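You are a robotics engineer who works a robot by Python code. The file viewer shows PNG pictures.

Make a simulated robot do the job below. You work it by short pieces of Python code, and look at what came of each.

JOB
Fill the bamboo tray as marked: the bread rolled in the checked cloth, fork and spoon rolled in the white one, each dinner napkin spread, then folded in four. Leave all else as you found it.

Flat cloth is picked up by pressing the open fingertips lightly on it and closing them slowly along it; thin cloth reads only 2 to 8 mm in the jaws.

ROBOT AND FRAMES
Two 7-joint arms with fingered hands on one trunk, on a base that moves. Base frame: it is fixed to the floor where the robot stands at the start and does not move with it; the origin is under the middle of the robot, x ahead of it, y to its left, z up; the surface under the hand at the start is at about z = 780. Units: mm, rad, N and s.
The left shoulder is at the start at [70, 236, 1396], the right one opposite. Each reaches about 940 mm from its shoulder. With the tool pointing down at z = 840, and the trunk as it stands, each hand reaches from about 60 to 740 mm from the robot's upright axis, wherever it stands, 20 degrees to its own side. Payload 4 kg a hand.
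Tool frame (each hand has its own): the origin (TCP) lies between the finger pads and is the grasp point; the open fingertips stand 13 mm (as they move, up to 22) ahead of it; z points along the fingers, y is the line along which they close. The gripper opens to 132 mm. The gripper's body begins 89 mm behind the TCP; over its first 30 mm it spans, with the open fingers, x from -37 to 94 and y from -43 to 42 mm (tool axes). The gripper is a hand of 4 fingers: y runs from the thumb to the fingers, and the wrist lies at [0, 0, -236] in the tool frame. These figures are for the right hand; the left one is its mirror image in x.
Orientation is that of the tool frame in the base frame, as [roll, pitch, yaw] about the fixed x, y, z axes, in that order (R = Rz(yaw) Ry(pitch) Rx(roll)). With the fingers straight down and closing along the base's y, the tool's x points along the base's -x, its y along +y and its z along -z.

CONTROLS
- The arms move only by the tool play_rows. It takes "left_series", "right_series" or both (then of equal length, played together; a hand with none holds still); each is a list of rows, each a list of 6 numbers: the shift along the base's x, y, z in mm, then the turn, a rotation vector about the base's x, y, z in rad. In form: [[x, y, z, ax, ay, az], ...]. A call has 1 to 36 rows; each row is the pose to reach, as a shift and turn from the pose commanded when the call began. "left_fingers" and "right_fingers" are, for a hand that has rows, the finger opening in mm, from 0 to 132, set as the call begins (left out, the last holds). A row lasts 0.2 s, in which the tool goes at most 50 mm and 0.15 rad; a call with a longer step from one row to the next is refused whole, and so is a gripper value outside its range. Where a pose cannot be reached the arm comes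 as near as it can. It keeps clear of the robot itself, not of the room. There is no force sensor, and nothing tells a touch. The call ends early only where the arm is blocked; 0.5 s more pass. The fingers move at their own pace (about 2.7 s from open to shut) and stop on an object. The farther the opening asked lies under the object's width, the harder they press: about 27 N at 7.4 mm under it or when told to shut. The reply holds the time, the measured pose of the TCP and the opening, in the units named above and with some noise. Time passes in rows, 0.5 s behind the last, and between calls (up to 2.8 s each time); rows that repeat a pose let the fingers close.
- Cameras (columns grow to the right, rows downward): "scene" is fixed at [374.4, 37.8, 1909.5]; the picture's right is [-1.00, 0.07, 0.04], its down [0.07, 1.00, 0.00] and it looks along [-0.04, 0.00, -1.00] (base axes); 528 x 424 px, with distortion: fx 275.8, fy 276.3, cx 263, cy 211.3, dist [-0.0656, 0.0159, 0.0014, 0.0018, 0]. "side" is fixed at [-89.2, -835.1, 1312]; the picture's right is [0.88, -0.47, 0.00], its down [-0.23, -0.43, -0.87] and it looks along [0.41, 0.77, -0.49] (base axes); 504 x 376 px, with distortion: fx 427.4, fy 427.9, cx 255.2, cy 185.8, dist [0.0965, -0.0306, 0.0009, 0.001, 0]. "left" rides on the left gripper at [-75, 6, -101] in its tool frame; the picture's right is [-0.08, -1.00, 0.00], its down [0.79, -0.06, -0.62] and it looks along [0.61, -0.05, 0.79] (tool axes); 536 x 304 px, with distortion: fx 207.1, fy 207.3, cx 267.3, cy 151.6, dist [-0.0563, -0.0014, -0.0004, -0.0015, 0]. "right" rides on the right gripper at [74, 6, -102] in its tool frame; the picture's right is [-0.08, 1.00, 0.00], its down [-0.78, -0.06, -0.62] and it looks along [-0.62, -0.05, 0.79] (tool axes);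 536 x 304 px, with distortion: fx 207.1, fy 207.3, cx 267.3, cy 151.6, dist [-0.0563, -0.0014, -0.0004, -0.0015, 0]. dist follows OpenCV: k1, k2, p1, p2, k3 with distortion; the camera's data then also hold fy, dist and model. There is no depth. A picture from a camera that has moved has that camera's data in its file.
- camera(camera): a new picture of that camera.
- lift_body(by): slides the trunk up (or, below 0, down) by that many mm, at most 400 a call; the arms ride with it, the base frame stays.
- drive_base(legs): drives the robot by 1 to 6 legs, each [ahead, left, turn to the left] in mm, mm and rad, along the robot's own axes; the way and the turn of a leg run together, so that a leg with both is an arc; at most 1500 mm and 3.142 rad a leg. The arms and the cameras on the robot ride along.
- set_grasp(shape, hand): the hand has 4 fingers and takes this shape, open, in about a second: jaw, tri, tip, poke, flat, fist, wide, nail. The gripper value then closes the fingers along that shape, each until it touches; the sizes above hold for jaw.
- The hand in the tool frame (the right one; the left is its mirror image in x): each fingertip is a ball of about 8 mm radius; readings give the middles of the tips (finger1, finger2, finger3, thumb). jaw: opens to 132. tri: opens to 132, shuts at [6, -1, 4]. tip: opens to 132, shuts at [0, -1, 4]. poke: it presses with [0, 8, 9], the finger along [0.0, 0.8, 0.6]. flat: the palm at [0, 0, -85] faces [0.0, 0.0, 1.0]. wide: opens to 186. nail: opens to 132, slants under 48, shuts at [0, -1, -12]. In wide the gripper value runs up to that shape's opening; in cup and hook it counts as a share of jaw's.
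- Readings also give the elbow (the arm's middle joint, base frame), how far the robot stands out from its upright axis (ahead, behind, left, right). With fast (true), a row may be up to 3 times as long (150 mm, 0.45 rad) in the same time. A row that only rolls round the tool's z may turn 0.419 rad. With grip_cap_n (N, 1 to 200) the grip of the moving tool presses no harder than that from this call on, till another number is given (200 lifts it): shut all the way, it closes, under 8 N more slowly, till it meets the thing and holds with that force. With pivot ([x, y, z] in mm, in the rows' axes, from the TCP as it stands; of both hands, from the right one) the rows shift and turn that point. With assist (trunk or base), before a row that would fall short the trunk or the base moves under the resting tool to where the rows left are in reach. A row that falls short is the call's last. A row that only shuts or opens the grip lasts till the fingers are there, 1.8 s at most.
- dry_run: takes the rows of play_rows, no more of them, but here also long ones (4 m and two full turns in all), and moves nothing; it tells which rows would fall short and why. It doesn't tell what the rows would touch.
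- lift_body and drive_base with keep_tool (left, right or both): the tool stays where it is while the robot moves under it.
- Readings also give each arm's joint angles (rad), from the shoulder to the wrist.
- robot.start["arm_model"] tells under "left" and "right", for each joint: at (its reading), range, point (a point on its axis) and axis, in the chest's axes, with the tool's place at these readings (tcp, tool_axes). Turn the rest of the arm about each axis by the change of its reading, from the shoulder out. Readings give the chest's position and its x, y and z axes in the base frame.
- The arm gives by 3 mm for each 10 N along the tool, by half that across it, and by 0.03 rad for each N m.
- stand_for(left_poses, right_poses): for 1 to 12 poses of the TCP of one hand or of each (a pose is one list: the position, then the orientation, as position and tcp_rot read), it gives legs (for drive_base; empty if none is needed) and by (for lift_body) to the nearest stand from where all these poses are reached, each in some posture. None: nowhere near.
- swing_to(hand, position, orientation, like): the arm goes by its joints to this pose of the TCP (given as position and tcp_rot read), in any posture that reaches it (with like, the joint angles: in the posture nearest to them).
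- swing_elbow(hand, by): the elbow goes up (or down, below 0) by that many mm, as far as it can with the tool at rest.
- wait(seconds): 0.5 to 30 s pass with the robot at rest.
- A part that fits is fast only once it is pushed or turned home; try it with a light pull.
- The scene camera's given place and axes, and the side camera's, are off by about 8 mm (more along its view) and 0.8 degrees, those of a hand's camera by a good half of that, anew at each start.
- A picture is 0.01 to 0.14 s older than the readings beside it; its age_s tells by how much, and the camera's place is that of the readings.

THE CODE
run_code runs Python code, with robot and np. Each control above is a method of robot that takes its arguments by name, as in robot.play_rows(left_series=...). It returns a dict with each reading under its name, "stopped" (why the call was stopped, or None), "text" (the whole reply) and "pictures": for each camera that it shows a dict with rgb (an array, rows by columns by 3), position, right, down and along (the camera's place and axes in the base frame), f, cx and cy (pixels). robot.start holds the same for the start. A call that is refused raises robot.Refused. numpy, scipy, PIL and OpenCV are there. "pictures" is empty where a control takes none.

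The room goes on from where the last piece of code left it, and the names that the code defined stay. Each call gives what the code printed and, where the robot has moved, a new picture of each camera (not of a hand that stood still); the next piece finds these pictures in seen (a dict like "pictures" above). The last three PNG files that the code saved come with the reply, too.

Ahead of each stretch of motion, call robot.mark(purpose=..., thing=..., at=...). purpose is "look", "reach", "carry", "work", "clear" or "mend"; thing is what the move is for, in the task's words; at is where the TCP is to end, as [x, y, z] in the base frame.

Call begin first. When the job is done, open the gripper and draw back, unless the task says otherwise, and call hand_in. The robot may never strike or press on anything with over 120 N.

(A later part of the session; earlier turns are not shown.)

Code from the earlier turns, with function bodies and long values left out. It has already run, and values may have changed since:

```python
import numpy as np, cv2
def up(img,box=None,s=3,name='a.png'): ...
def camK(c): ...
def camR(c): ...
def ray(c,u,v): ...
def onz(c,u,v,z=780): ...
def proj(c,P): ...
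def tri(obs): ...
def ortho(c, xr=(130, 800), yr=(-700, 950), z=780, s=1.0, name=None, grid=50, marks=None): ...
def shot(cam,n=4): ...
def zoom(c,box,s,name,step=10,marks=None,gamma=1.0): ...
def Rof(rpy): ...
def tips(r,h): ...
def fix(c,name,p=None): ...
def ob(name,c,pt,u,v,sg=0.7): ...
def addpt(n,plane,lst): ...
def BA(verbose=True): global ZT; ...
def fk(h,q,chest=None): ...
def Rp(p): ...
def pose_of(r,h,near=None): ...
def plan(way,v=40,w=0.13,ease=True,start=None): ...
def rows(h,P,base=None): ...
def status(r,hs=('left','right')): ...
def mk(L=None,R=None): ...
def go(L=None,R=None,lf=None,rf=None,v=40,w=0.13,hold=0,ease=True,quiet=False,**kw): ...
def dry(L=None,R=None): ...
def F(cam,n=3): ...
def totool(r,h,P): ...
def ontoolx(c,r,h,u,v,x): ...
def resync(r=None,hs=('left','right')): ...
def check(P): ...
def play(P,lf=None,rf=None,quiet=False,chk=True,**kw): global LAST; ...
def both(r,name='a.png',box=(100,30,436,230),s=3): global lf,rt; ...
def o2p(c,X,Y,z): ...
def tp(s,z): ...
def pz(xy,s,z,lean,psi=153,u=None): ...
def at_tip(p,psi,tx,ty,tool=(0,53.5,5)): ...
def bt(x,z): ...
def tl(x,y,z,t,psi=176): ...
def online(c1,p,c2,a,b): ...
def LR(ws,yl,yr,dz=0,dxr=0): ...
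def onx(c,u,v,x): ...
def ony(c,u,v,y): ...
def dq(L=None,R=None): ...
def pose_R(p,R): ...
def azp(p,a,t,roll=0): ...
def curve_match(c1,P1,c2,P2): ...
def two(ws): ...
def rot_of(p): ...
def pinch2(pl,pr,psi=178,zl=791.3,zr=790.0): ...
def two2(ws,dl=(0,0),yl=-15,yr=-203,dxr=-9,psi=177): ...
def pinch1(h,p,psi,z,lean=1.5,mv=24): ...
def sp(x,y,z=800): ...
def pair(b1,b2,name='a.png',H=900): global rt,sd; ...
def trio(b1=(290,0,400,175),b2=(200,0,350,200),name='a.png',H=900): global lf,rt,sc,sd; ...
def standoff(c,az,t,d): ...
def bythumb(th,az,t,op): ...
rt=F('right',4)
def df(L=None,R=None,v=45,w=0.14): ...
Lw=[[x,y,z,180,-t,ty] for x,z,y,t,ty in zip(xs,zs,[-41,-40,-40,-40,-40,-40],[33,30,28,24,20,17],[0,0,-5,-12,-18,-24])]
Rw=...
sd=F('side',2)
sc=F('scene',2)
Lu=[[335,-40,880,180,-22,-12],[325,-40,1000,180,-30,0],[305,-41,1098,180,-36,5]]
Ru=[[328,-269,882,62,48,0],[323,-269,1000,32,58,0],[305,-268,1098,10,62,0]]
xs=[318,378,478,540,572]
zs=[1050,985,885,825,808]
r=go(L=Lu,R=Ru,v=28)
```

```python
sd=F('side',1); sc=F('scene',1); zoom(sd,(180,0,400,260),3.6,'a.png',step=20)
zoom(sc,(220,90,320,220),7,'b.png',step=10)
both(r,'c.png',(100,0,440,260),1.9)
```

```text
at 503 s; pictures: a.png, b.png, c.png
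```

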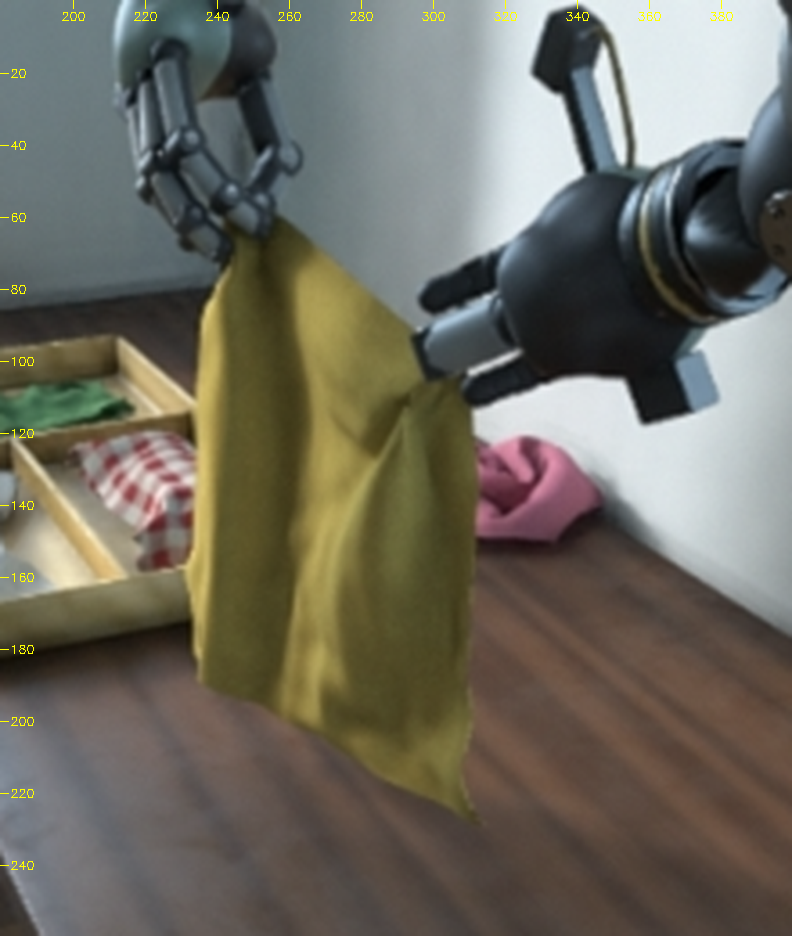

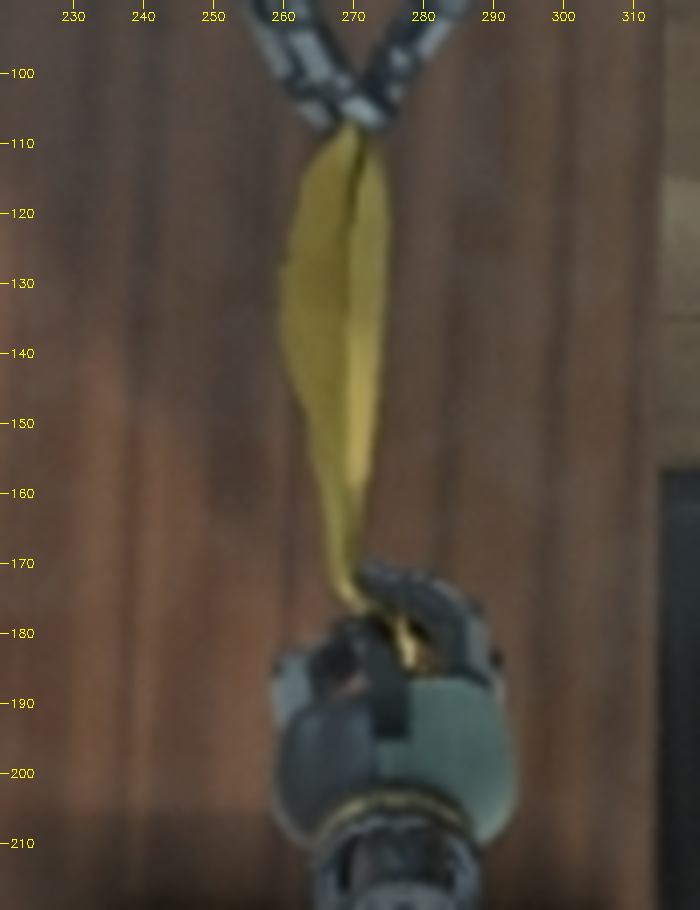

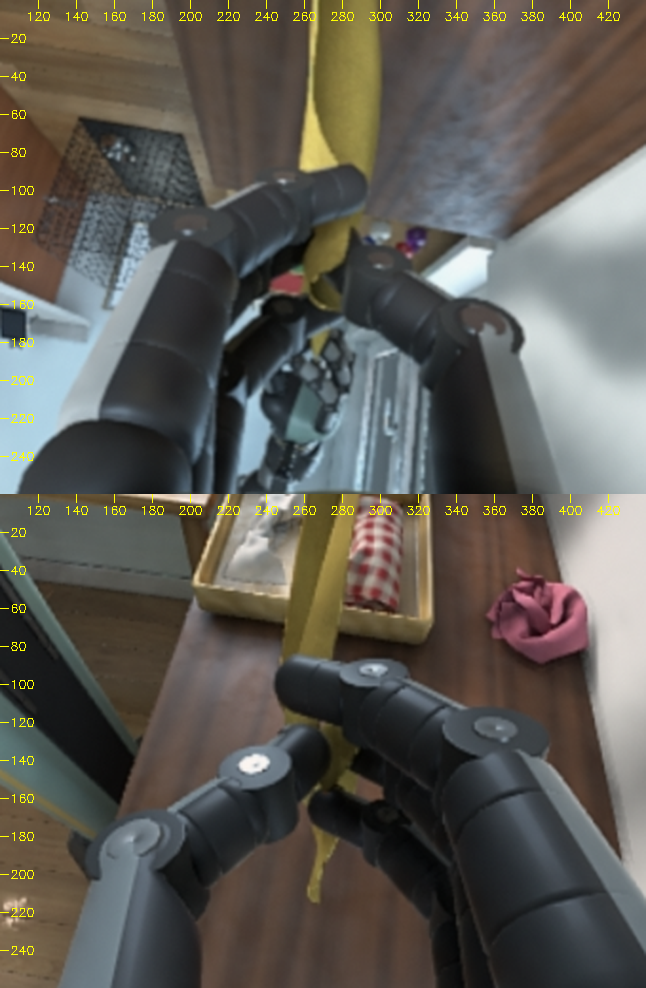

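```python
print(tri([(sd,314,229),(rt,265,214)]), tri([(sd,303,222),(rt,266,197)]))
xs=[335,392,488,545,574]; zs=[1055,992,888,826,808]; ty=14
Ld=[[x,-40,z,180,-t,k*ty] for x,z,t,k in zip(xs,zs,[33,30,27,25,24],[.5,.8,1,1,1])]
Rd=[[x-d,-269,z+dz,h,t,k*ty] for x,z,h,t,dz,d,k in zip(xs,zs,[4,-4,-14,-22,-28],[60,57,50,44,38],[0,0,0,3,5],[0,3,8,12,14],[.2,.4,.6,.6,.6])]
robot.mark(purpose='work',thing='yellow dinner napkin (spread it)',at=[574,-40,808])
r=go(L=Ld,R=Rd,v=[16,24,30,24,12])
sd=F('side',2); sc=F('scene',2); zoom(sd,(220,120,470,300),4,'a.png',step=20)
ortho(sc,(230,680),(-380,60),782,2,'b.png')
both(r,'c.png',(20,0,480,260),1.8)
```

```text
(array([ 326.2, -280.5,  835.2]), [3.094278866537078, 3.094278866537204]) (array([ 324.7, -248.9,  832.5]), [0.7317561293006821, 0.7317561293007037])
left at [574.9 -41.  806.8 180.2 -23.9  14.1] err [ 0.9 -1.  -1.2  0.2  0.1  0.1] w 0.3 q [1.11, -0.23, -2.44, 0.24, -0.58, 0.96, -0.5] elb [ 358.  134. 1225.]
   tips [[-22.7, -2.7, 4.1], [0.2, 11.0, 7.5], [23.0, -4.3, 3.9], [-1.7, -4.8, 2.8]]
right at [ 559.6 -271.4  812.9  -27.6   38.1    8.5] err [-0.4 -2.4 -0.1  0.4  0.1  0.1] w 0.1 q [1.08, 0.41, -1.96, 0.38, -0.95, 1.0, 2.2] elb [ 357. -348. 1230.]
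   tips [[22.8, -2.8, 2.9], [-0.1, 10.3, 8.3], [-23.2, 1.1, 3.9], [0.0, -6.4, 2.7]]
at 514 s; pictures: scene, right, left, side, a.png, b.png, c.png
```

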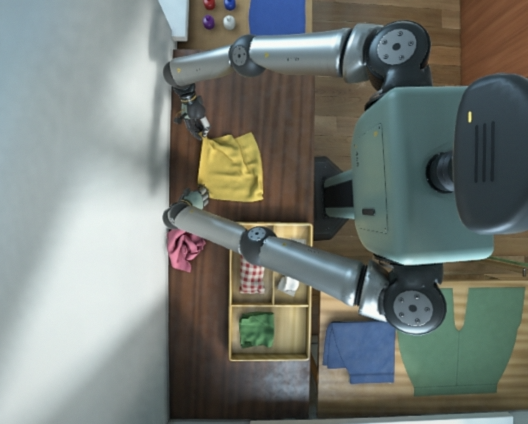

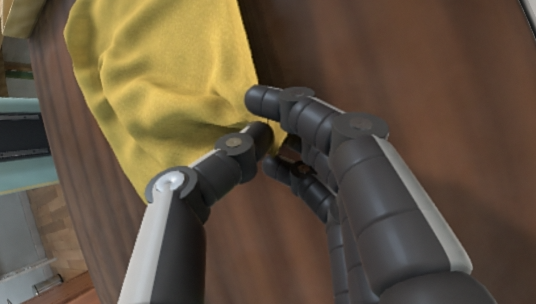

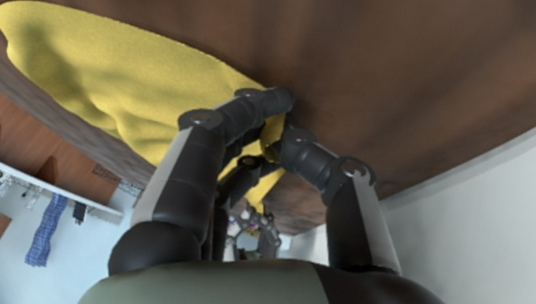

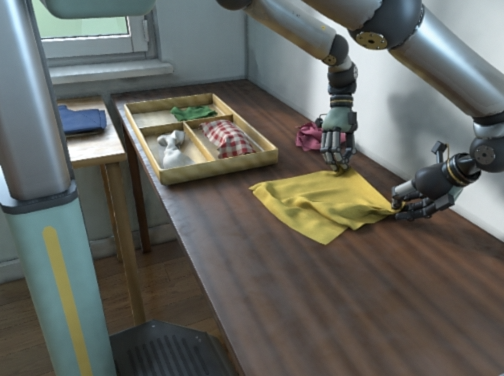

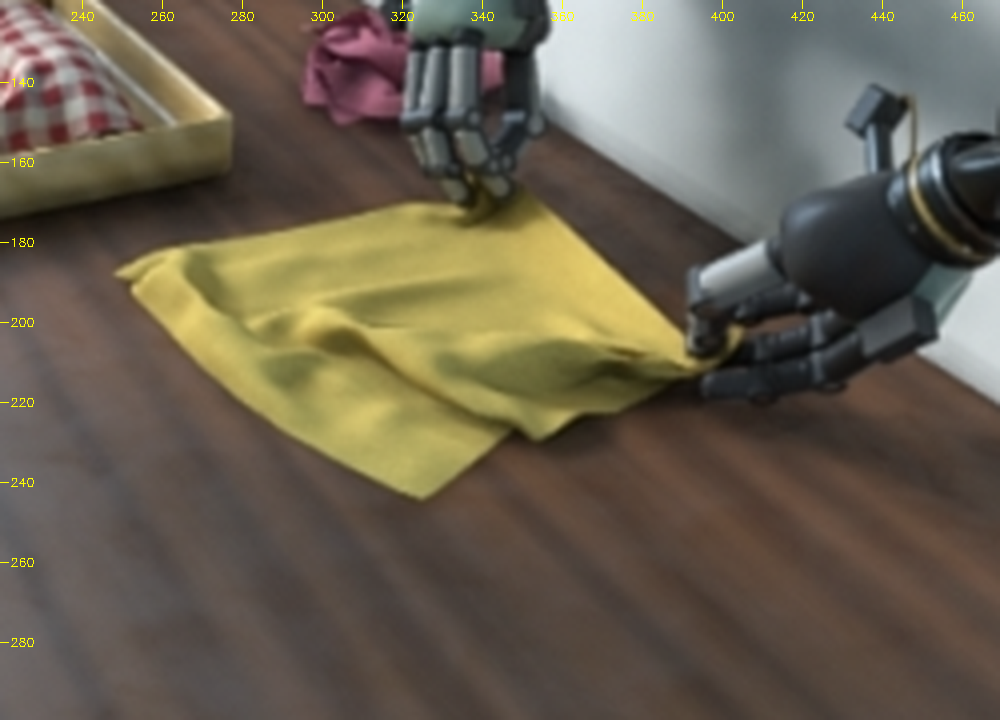

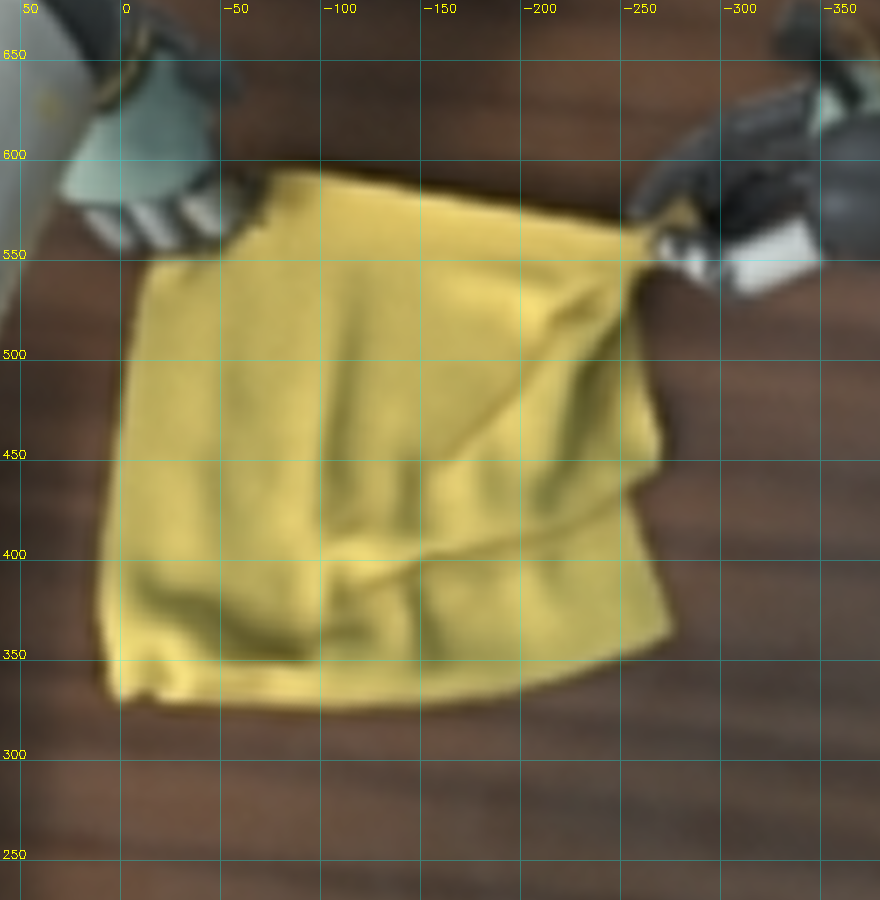

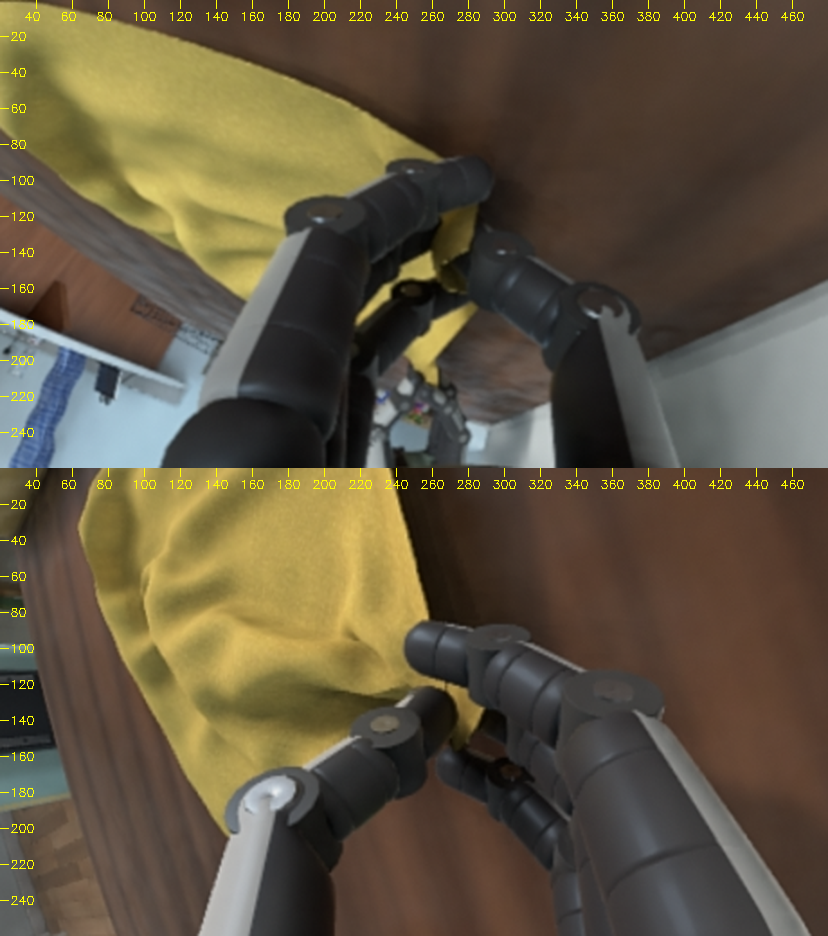

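```python
Ld=[[598,-41,820,180,-24,6],[616,-42,807,180,-23,0]]; Rd=[[594,-269,828,-26,38,2],[615,-270,813,-24,37,-4]]
print(df(L=Ld,R=Rd))
robot.mark(purpose='work',thing='yellow dinner napkin (spread it)',at=[616,-42,807])
r=go(L=Ld,R=Rd,v=22)
sd=F('side',2); sc=F('scene',2); zoom(sd,(220,120,470,300),4,'a.png',step=20)
ortho(sc,(260,700),(-380,60),782,2,'b.png')
```

```text
('OK', 2)
left at [614.8 -42.  806.5 179.8 -22.9   0.2] err [-1.2  0.  -0.5 -0.2  0.1  0.2] w 0.3 q [1.19, -0.06, -2.1, 0.59, -0.65, 0.43, -0.67] elb [ 382.  188. 1254.]
   tips [[-22.7, -2.7, 4.1], [0.2, 11.0, 7.5], [23.0, -4.3, 3.9], [-1.7, -4.8, 2.8]]
right at [ 613.9 -269.7  812.   -23.8   37.4   -3.9] err [-1.1  0.3 -1.   0.2  0.4  0.1] w 0.1 q [1.04, 0.44, -1.69, 0.38, -0.9, 0.78, 2.04] elb [ 354. -355. 1229.]
   tips [[22.8, -2.8, 2.9], [-0.1, 10.3, 8.3], [-23.2, 1.1, 3.9], [0.0, -6.4, 2.7]]
at 522 s; pictures: scene, right, left, side, a.png, b.png
```

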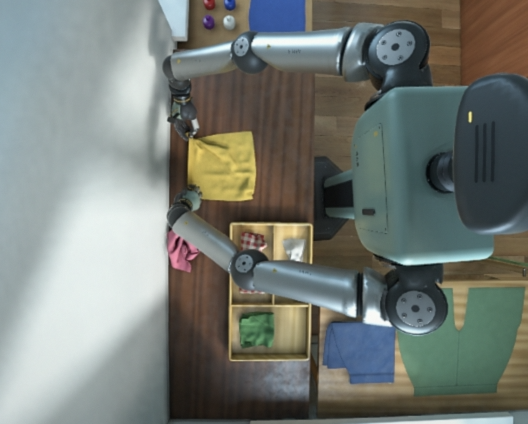

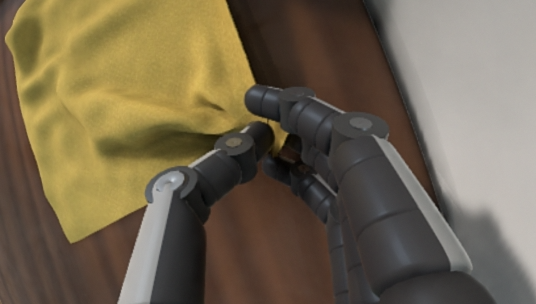

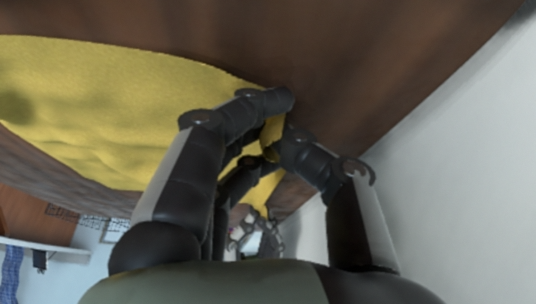

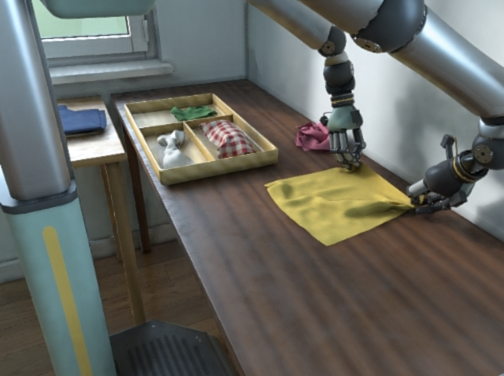

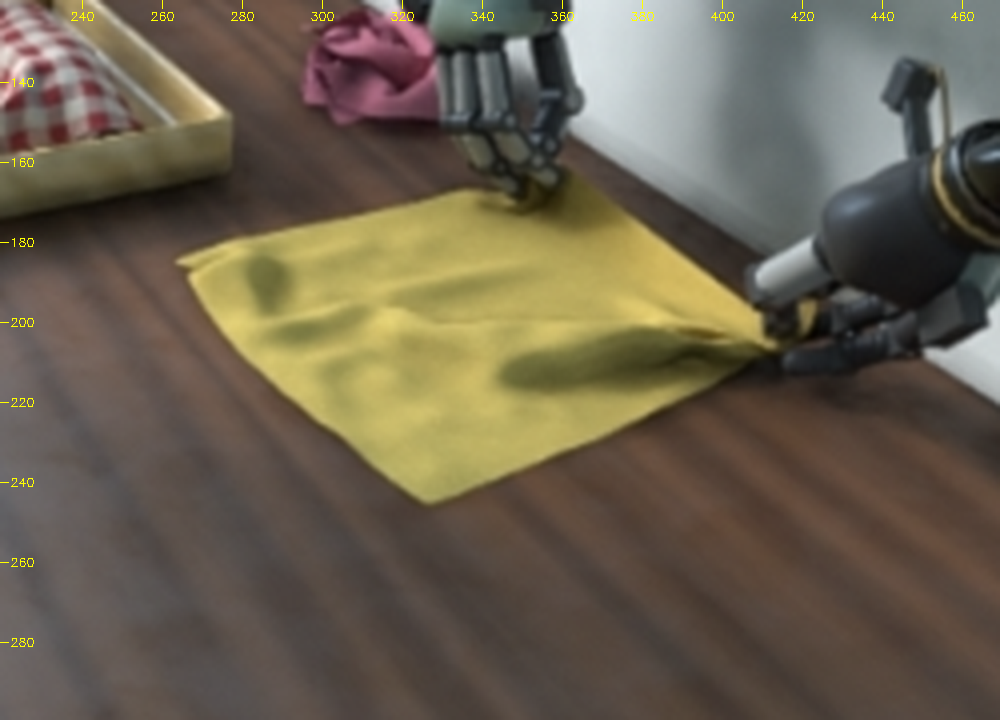

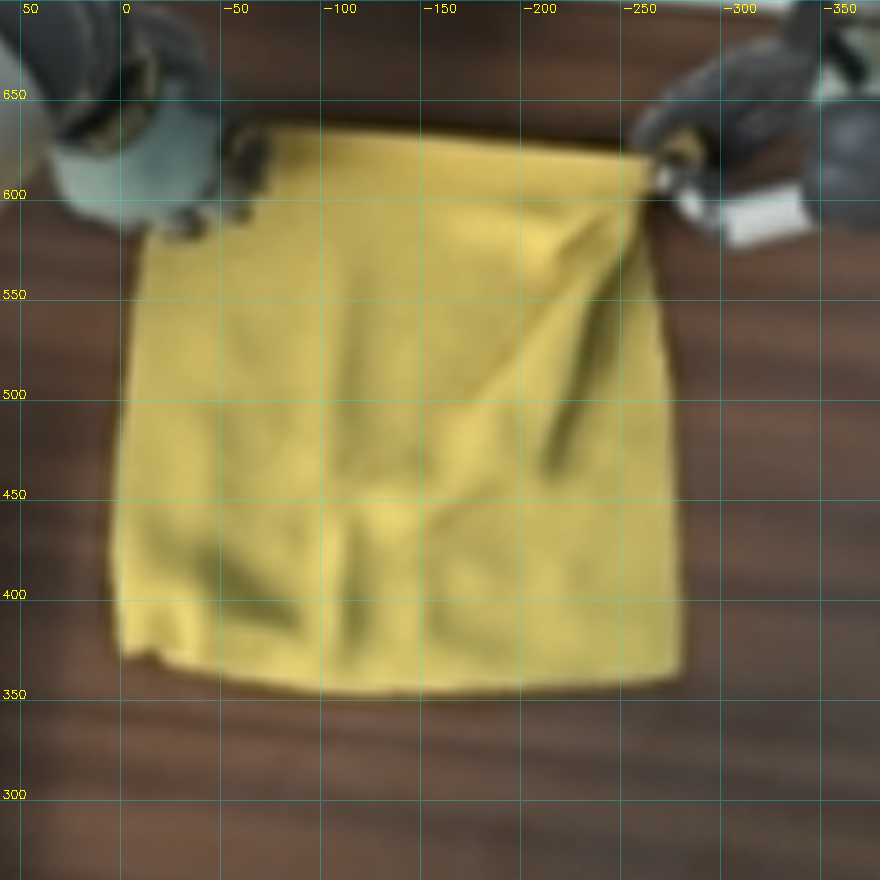

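```python
Lw=[[618,-33,832,180,-21,0],[590,-30,875,179,-12,0],[530,-38,880,179,-6,0],[485,-45,850,179,0,2]]
Rw=[[615,-287,838,-20,35,-4],[590,-290,885,30,22,-2],[530,-265,890,105,10,0],[485,-235,850,179,0,2]]
print(df(L=Lw,R=Rw))
robot.mark(purpose='clear',thing='yellow dinner napkin',at=[590,-30,875])
r=go(L=[[617,-41,806,180,-23,0]],R=[[615,-271,812,-24,37,-4]],lf=34,rf=34,hold=3,quiet=True)
r=go(L=Lw[:2],R=Rw[:2],v=[10,25],w=0.14,quiet=True,lf=46,rf=46)
robot.mark(purpose='reach',thing='yellow dinner napkin (first fold)',at=[485,-45,850])
r=go(L=Lw[2:],R=Rw[2:],v=30,w=0.145)
sd=F('side',2); sc=F('scene',2); zoom(sd,(220,120,470,300),4,'a.png',step=20)
ortho(sc,(260,700),(-380,60),782,2,'b.png')
both(r,'c.png',(0,0,536,304),1.7)
```

```text
(26, 'right hand would fall short: row 24, 25, 26 (row 24: joint 5, 7 at its end (1 is at the shoulder); short by 2.0 mm and 1.85 rad; another posture of the arm reaches the last pose; with assist the robot')
left at [484.4 -44.2 850.1 179.2  -0.1   1.9] err [-0.6  0.8  0.1  0.2 -0.1 -0.1] w 45.2 q [1.35, -0.06, -2.06, 1.2, -1.06, -0.02, -0.28] elb [ 403.  186. 1306.]
   tips [[-23.0, 30.7, 5.3], [0.1, 31.0, 5.1], [23.2, 30.9, 4.9], [0.2, -32.0, 4.5]]
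right at [ 485.8 -233.7  850.3  179.5   -0.2    2. ] err [ 0.8  1.3  0.3  0.5 -0.2 -0. ] w 45.8 q [1.45, 0.61, -2.17, 1.6, -0.93, -0.1, -0.58] elb [ 365. -412. 1342.]
   tips [[22.8, 32.1, 5.4], [-0.6, 30.7, 5.2], [-23.3, 30.6, 5.2], [0.4, -31.7, 3.1]]
at 537 s; pictures: scene, right, left, side, a.png, b.png, c.png
```

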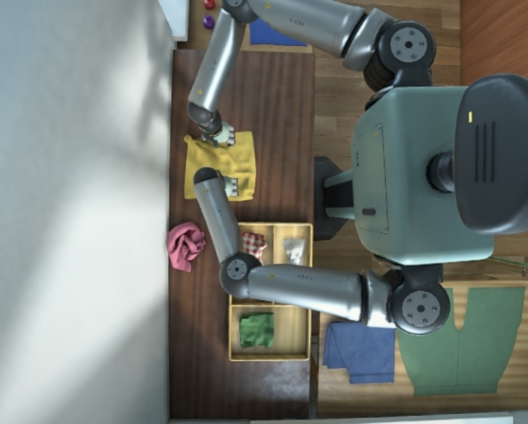

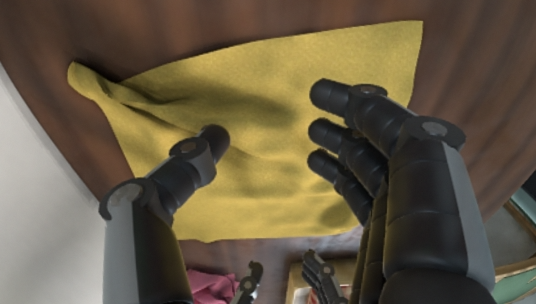

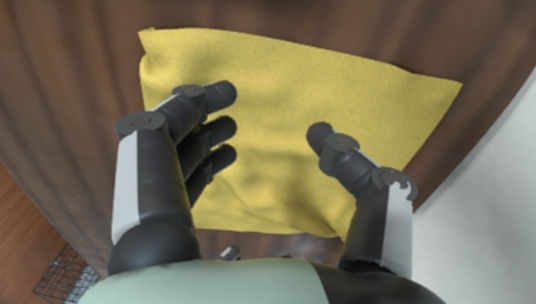

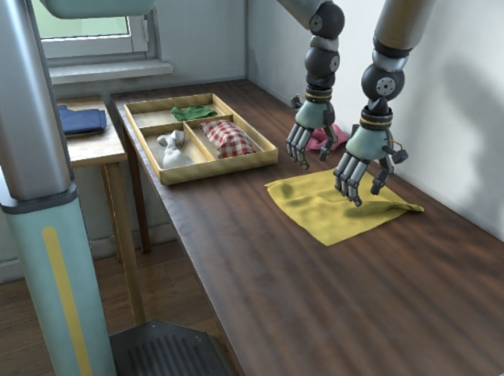

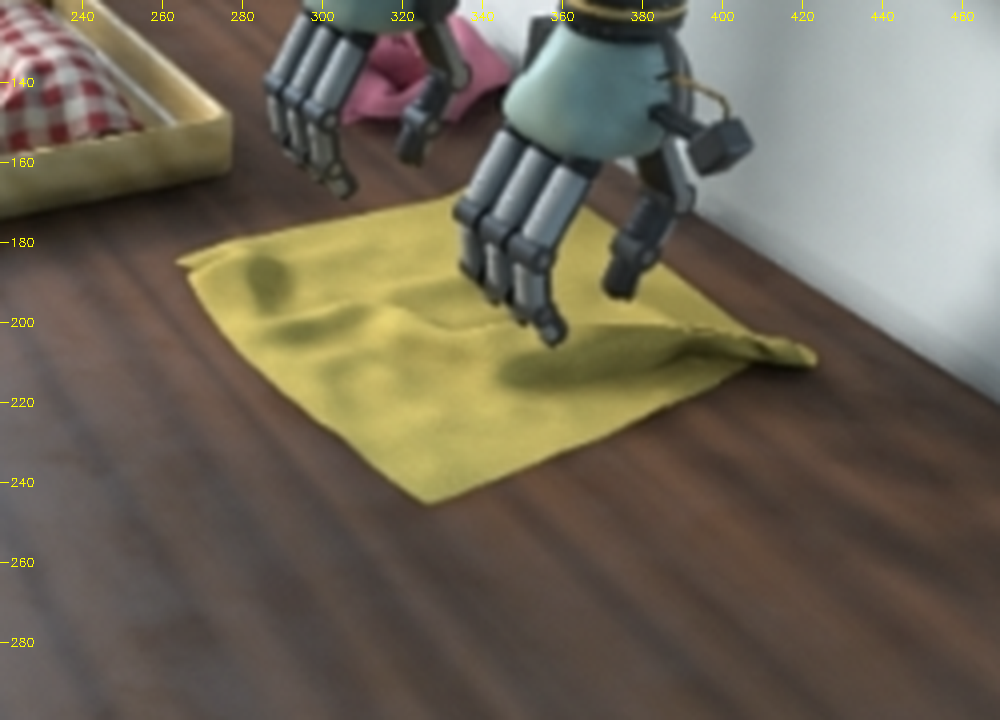

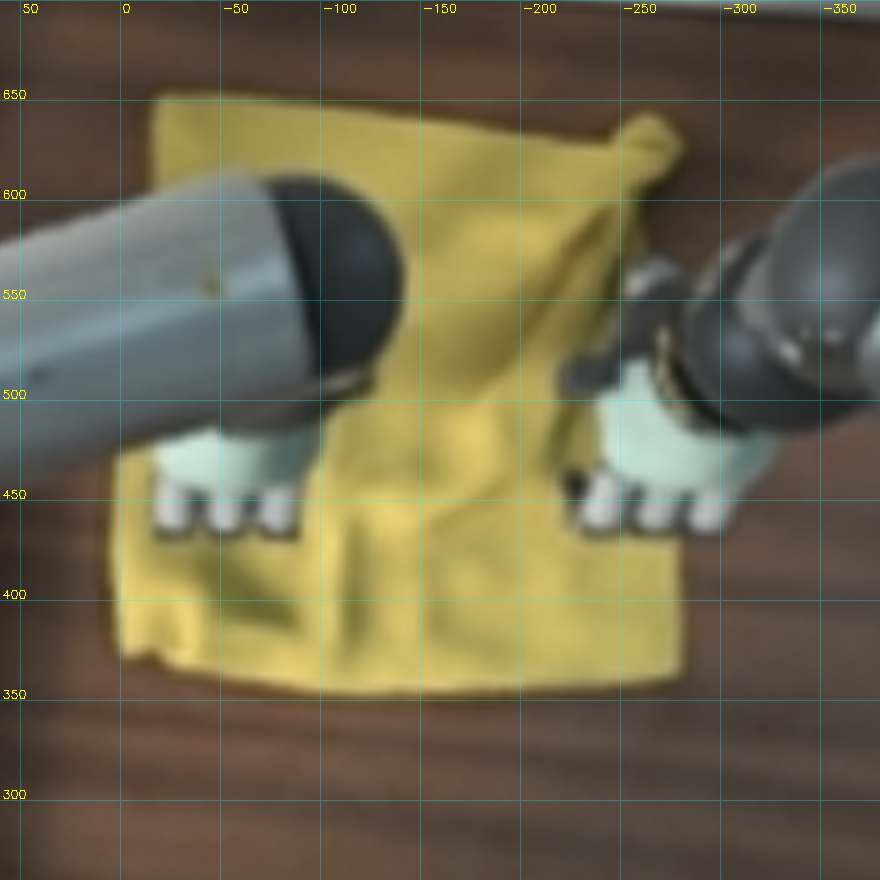

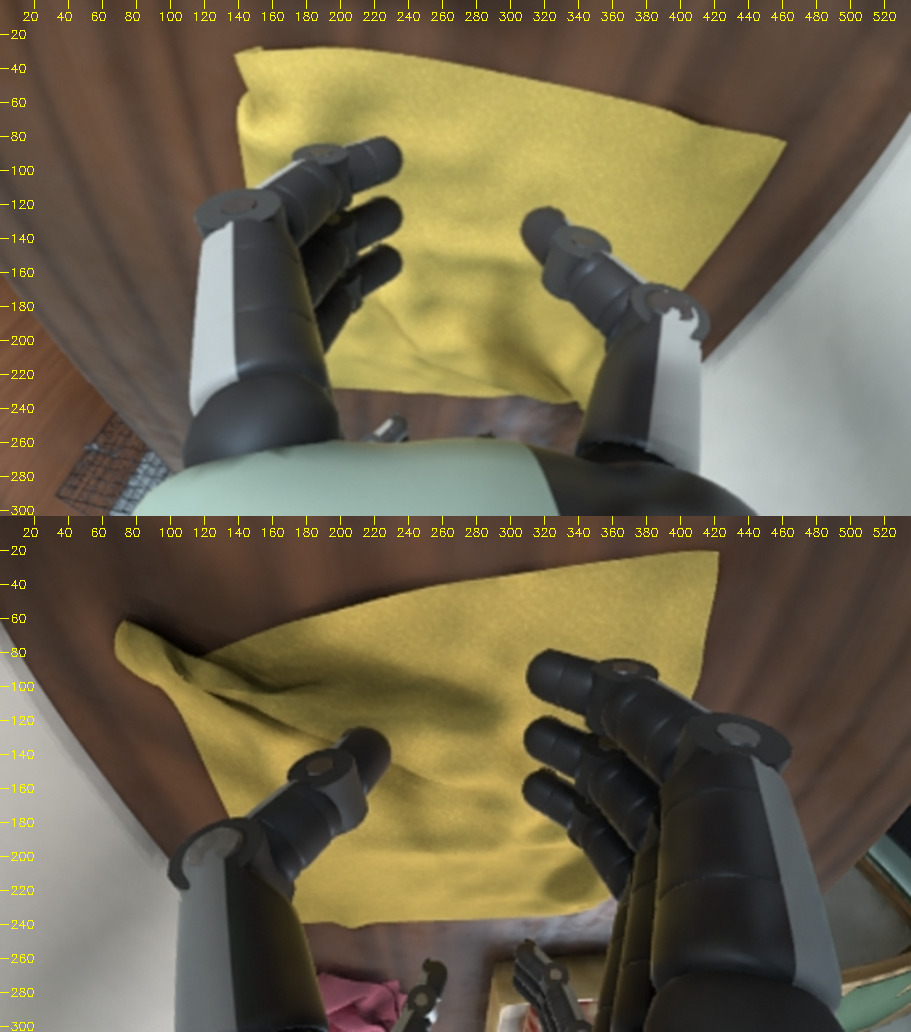

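```python
lf=F('left',4); rt=F('right',4); sd=F('side',4)
zoom(rt,(55,40,255,170),5.5,'a.png',step=20,gamma=0.85)
zoom(sd,(340,185,430,225),12,'b.png',step=10)
cs={'NL':onz(lf,138,32,783),'FL':onz(lf,462.5,83,782),'NR':onz(rt,423,21,782)}
for k,v in cs.items(): print(k,np.round(v))
print('FR tip',tri([(rt,73,61),(sd,423,211)]), tri([(rt,68,82),(sd,420,205)]))
print('left edge',[np.round(onz(lf,*p,782))[:2].tolist() for p in [(200,28),(260,38),(320,51),(385,63)]])
print('right edge',[np.round(onz(rt,*p,782))[:2].tolist() for p in [(360,26),(280,38),(220,50),(160,67),(122,80)]])
print('far edge R',[np.round(onz(rt,*p,782))[:2].tolist() for p in [(100,106),(115,135),(132,176)]])
```

```text
NL [376.  -2. 783.]
FL [651. -17. 782.]
NR [ 362. -279.  782.]
FR tip (array([ 629.2, -277.6,  782.7]), [1.1726818946015725, 1.1726818946016777]) (array([ 634.1, -264.2,  790.7]), [0.37253749142871107, 0.37253749142887865])
left edge [[425.0, 3.0], [471.0, -1.0], [519.0, -6.0], [574.0, -10.0]]
right edge [[410.0, -278.0], [468.0, -274.0], [513.0, -270.0], [562.0, -263.0], [596.0, -257.0]]
far edge R [[627.0, -238.0], [630.0, -208.0], [640.0, -154.0]]
at 537 s; pictures: a.png, b.png
```

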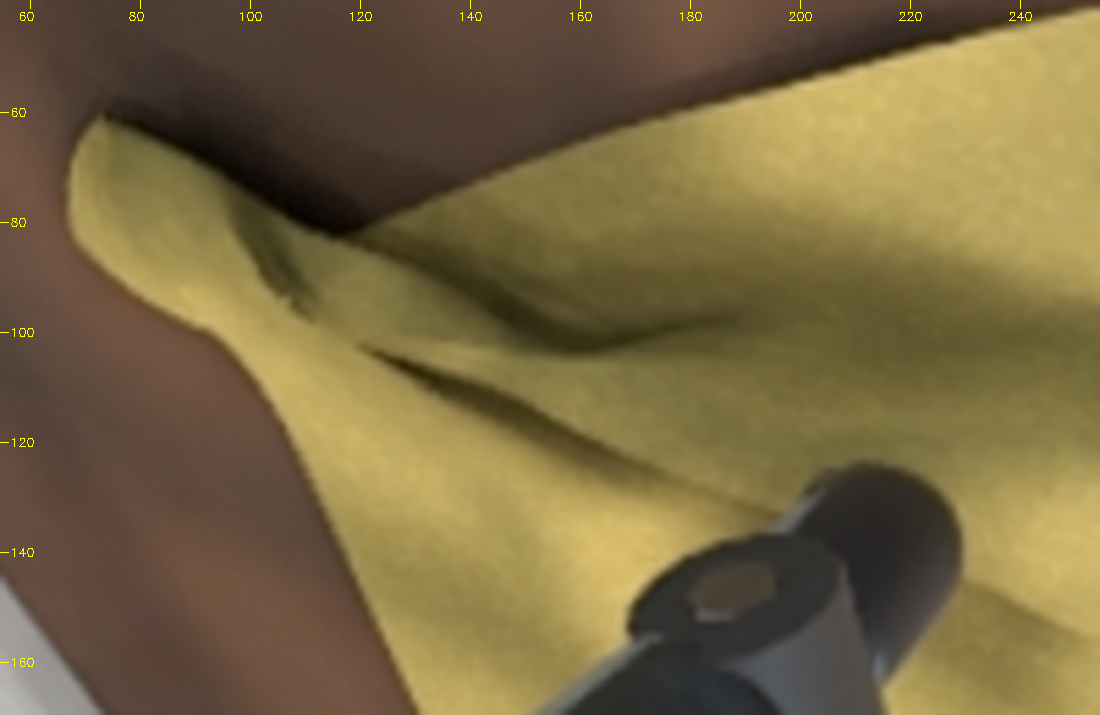

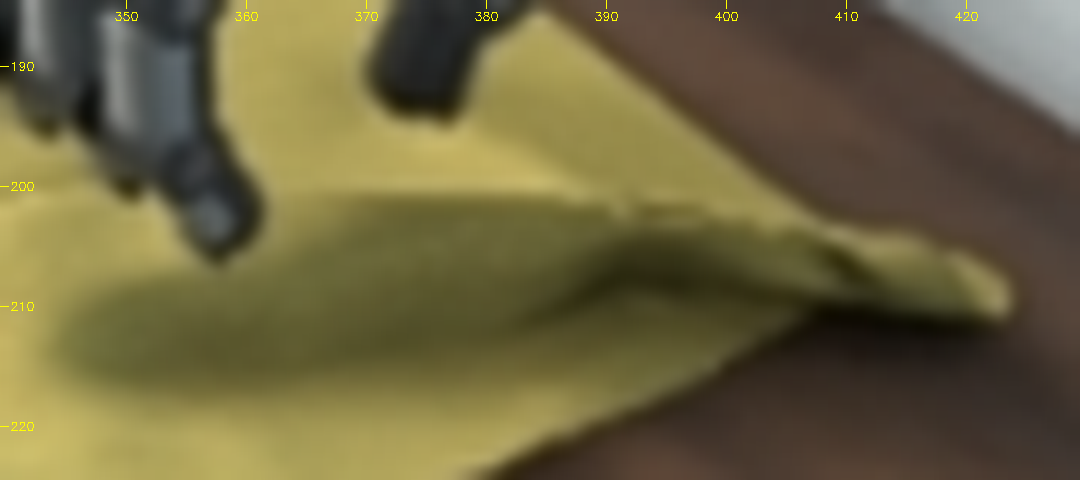

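```python
print(curve_match(rt,[(121,102),(140,110),(160,120),(178,128)],sd,[(412,206),(404,203.5),(396,202),(388,201),(378,200.5),(366,200.5)]))
print(curve_match(rt,[(100,76),(104,86),(111,97)],sd,[(413,208),(410,206),(407,204),(404,203)]))
```

```text
[(array([ 596., -245.,  796.]), 0.1), (array([ 582., -238.,  799.]), 0.0), (array([ 569., -227.,  800.]), 0.1), (array([ 558., -218.,  799.]), 0.0)]
[(array([ 599., -267.,  799.]), 0.0), (array([ 601., -259.,  798.]), 0.0), (array([ 602., -250.,  796.]), 0.0)]
at 537 s; pictures: none, as the robot has not moved
```

```python
robot.mark(purpose='work',thing='yellow dinner napkin (smooth the pleat)',at=[580,-231,791])
Rw=[[560,-232,835,215,0,0],[580,-231,800,228,0,0],[580,-231,791.5,228,0,0]]
print(df(R=Rw))
r=go(R=Rw,v=[25,16,6],rf=38); print(np.round(tips(r,'right'),1))
r=go(R=[[578,-233,791.5,228,0,0]],rf=72,hold=5); print(np.round(tips(r,'right'),1))
rt=F('right',3); sd=F('side',3)
zoom(rt,(60,0,476,260),2.5,'a.png',step=20,gamma=0.85)
zoom(sd,(320,160,450,250),8,'b.png',step=10)
```

```text
('OK', 8)
right at [ 579.6 -232.3  794.2  228.3    0.1   -0.1] err [-0.4 -1.3  2.7  0.3  0.1 -0.1] w 38.9 q [1.32, 0.37, -2.18, 1.05, -0.83, 0.11, -1.62] elb [ 388. -338. 1296.]
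   tips [[23.1, 26.7, 5.2], [0.1, 26.9, 4.8], [-23.2, 26.3, 4.6], [0.7, -28.8, 3.0]]
[[ 579.1 -267.6  789. ]
 [ 561.8 -252.5  789.3]
 [ 544.8 -236.5  789.5]
 [ 599.3 -211.2  791.3]]
right at [ 577.5 -233.4  795.   228.3   -0.2    0.2] err [-0.5 -0.4  3.5  0.3 -0.2  0.2] w 72.7 q [1.32, 0.38, -2.19, 1.06, -0.84, 0.1, -1.62] elb [ 389. -340. 1292.]
   tips [[22.8, 44.0, 5.6], [0.1, 45.7, 5.3], [-23.5, 43.3, 4.7], [0.6, -46.1, 3.1]]
[[ 565.3 -281.4  789.6]
 [ 547.2 -267.6  789.9]
 [ 531.1 -250.1  790.5]
 [ 608.6 -199.4  791.7]]
at 541 s; pictures: scene, right, side, a.png, b.png
```

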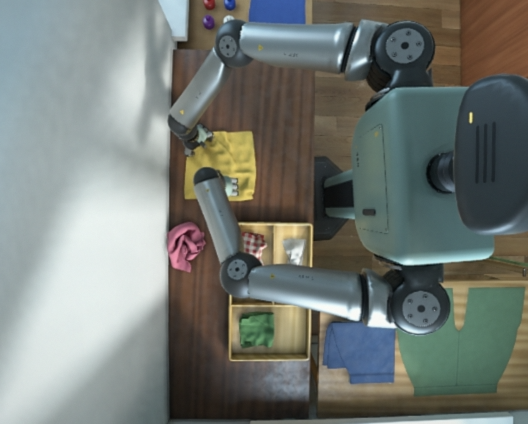

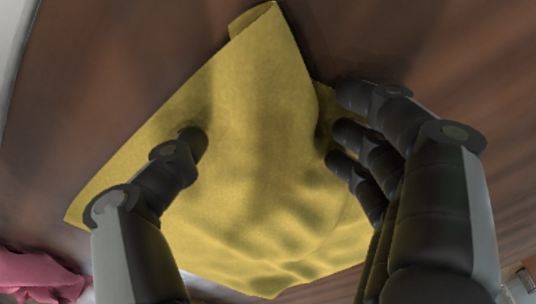

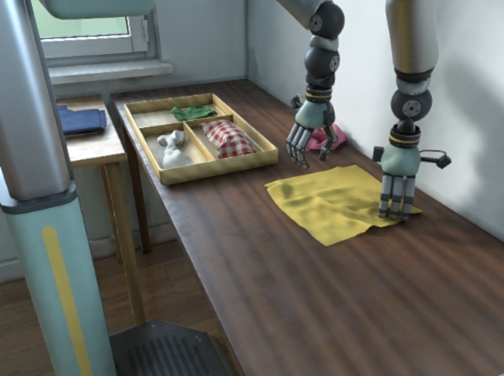

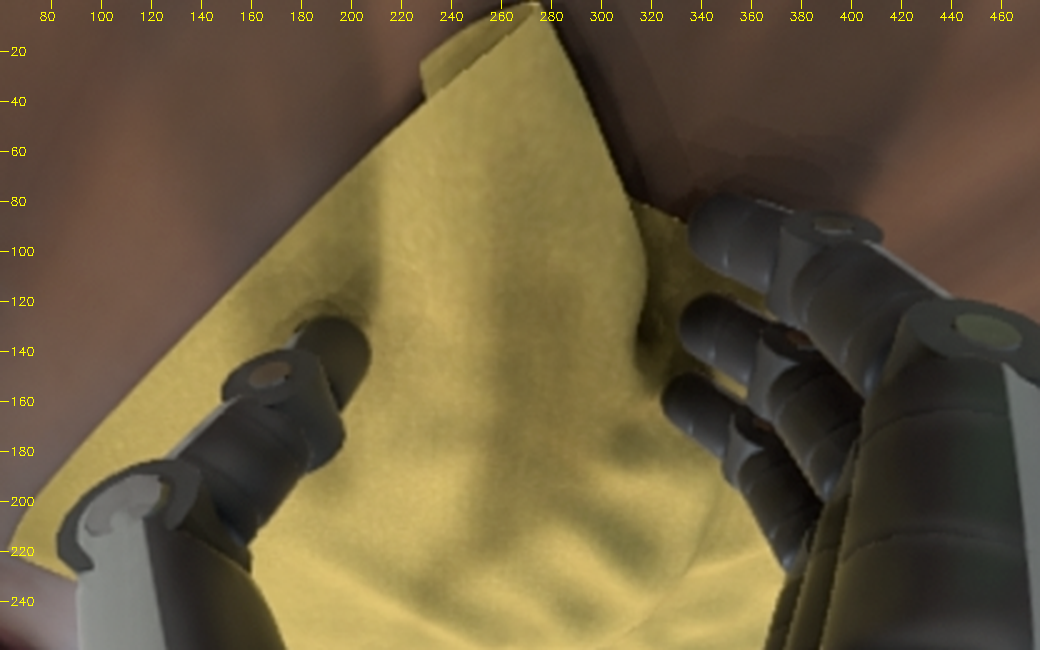

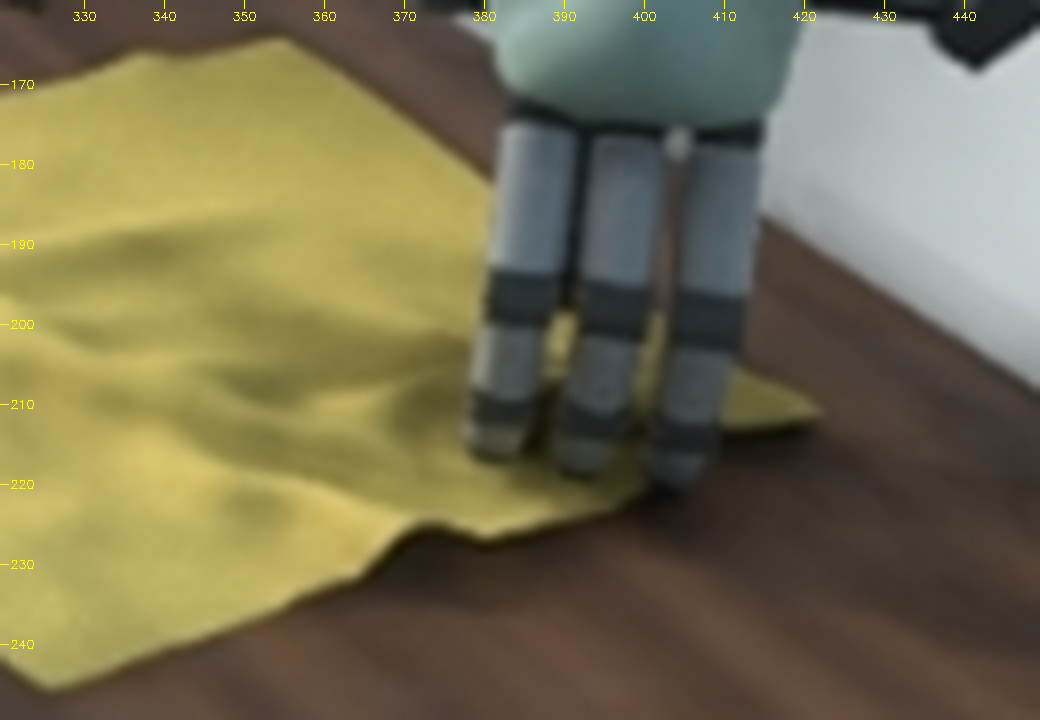

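```python
robot.mark(purpose='reach',thing='yellow dinner napkin (first fold)',at=[507,-52,792])
r=go(R=[[577,-233,812,226,0,0]],v=12,quiet=True,ease=False)
r=go(L=[[496,-48,835,178,0,2.2],[506,-52,812,177,0,2.2]],R=[[535,-232,825,200,0,1],[497,-231,812,177,0,2.2]],v=22,rf=46)
sd=F('side',2); sc=F('scene',2); zoom(sd,(220,120,470,300),4,'a.png',step=20)
ortho(sc,(260,700),(-380,60),782,2,'b.png')
both(r,'c.png',(0,0,536,304),1.7)
```

```text
left at [505.3 -52.1 812.5 177.1   0.2   2.3] err [-0.7 -0.1  0.5  0.1  0.2  0.1] w 45.2 q [1.27, -0.17, -2.12, 0.94, -1.01, 0.07, -0.42] elb [ 387.  154. 1281.]
   tips [[-23.0, 30.7, 5.3], [0.1, 31.0, 5.1], [23.2, 30.9, 4.9], [0.2, -32.0, 4.5]]
right at [ 496.2 -231.3  813.7  177.2   -0.     2. ] err [-0.8 -0.3  1.7  0.2 -0.  -0.2] w 46.7 q [1.24, 0.6, -1.94, 1.43, -1.0, -0.17, -0.7] elb [ 354. -411. 1286.]
   tips [[22.7, 31.3, 4.3], [0.0, 30.7, 4.8], [-22.5, 30.9, 4.6], [-0.5, -33.0, 2.2]]
at 544 s; pictures: scene, right, left, side, a.png, b.png, c.png
```

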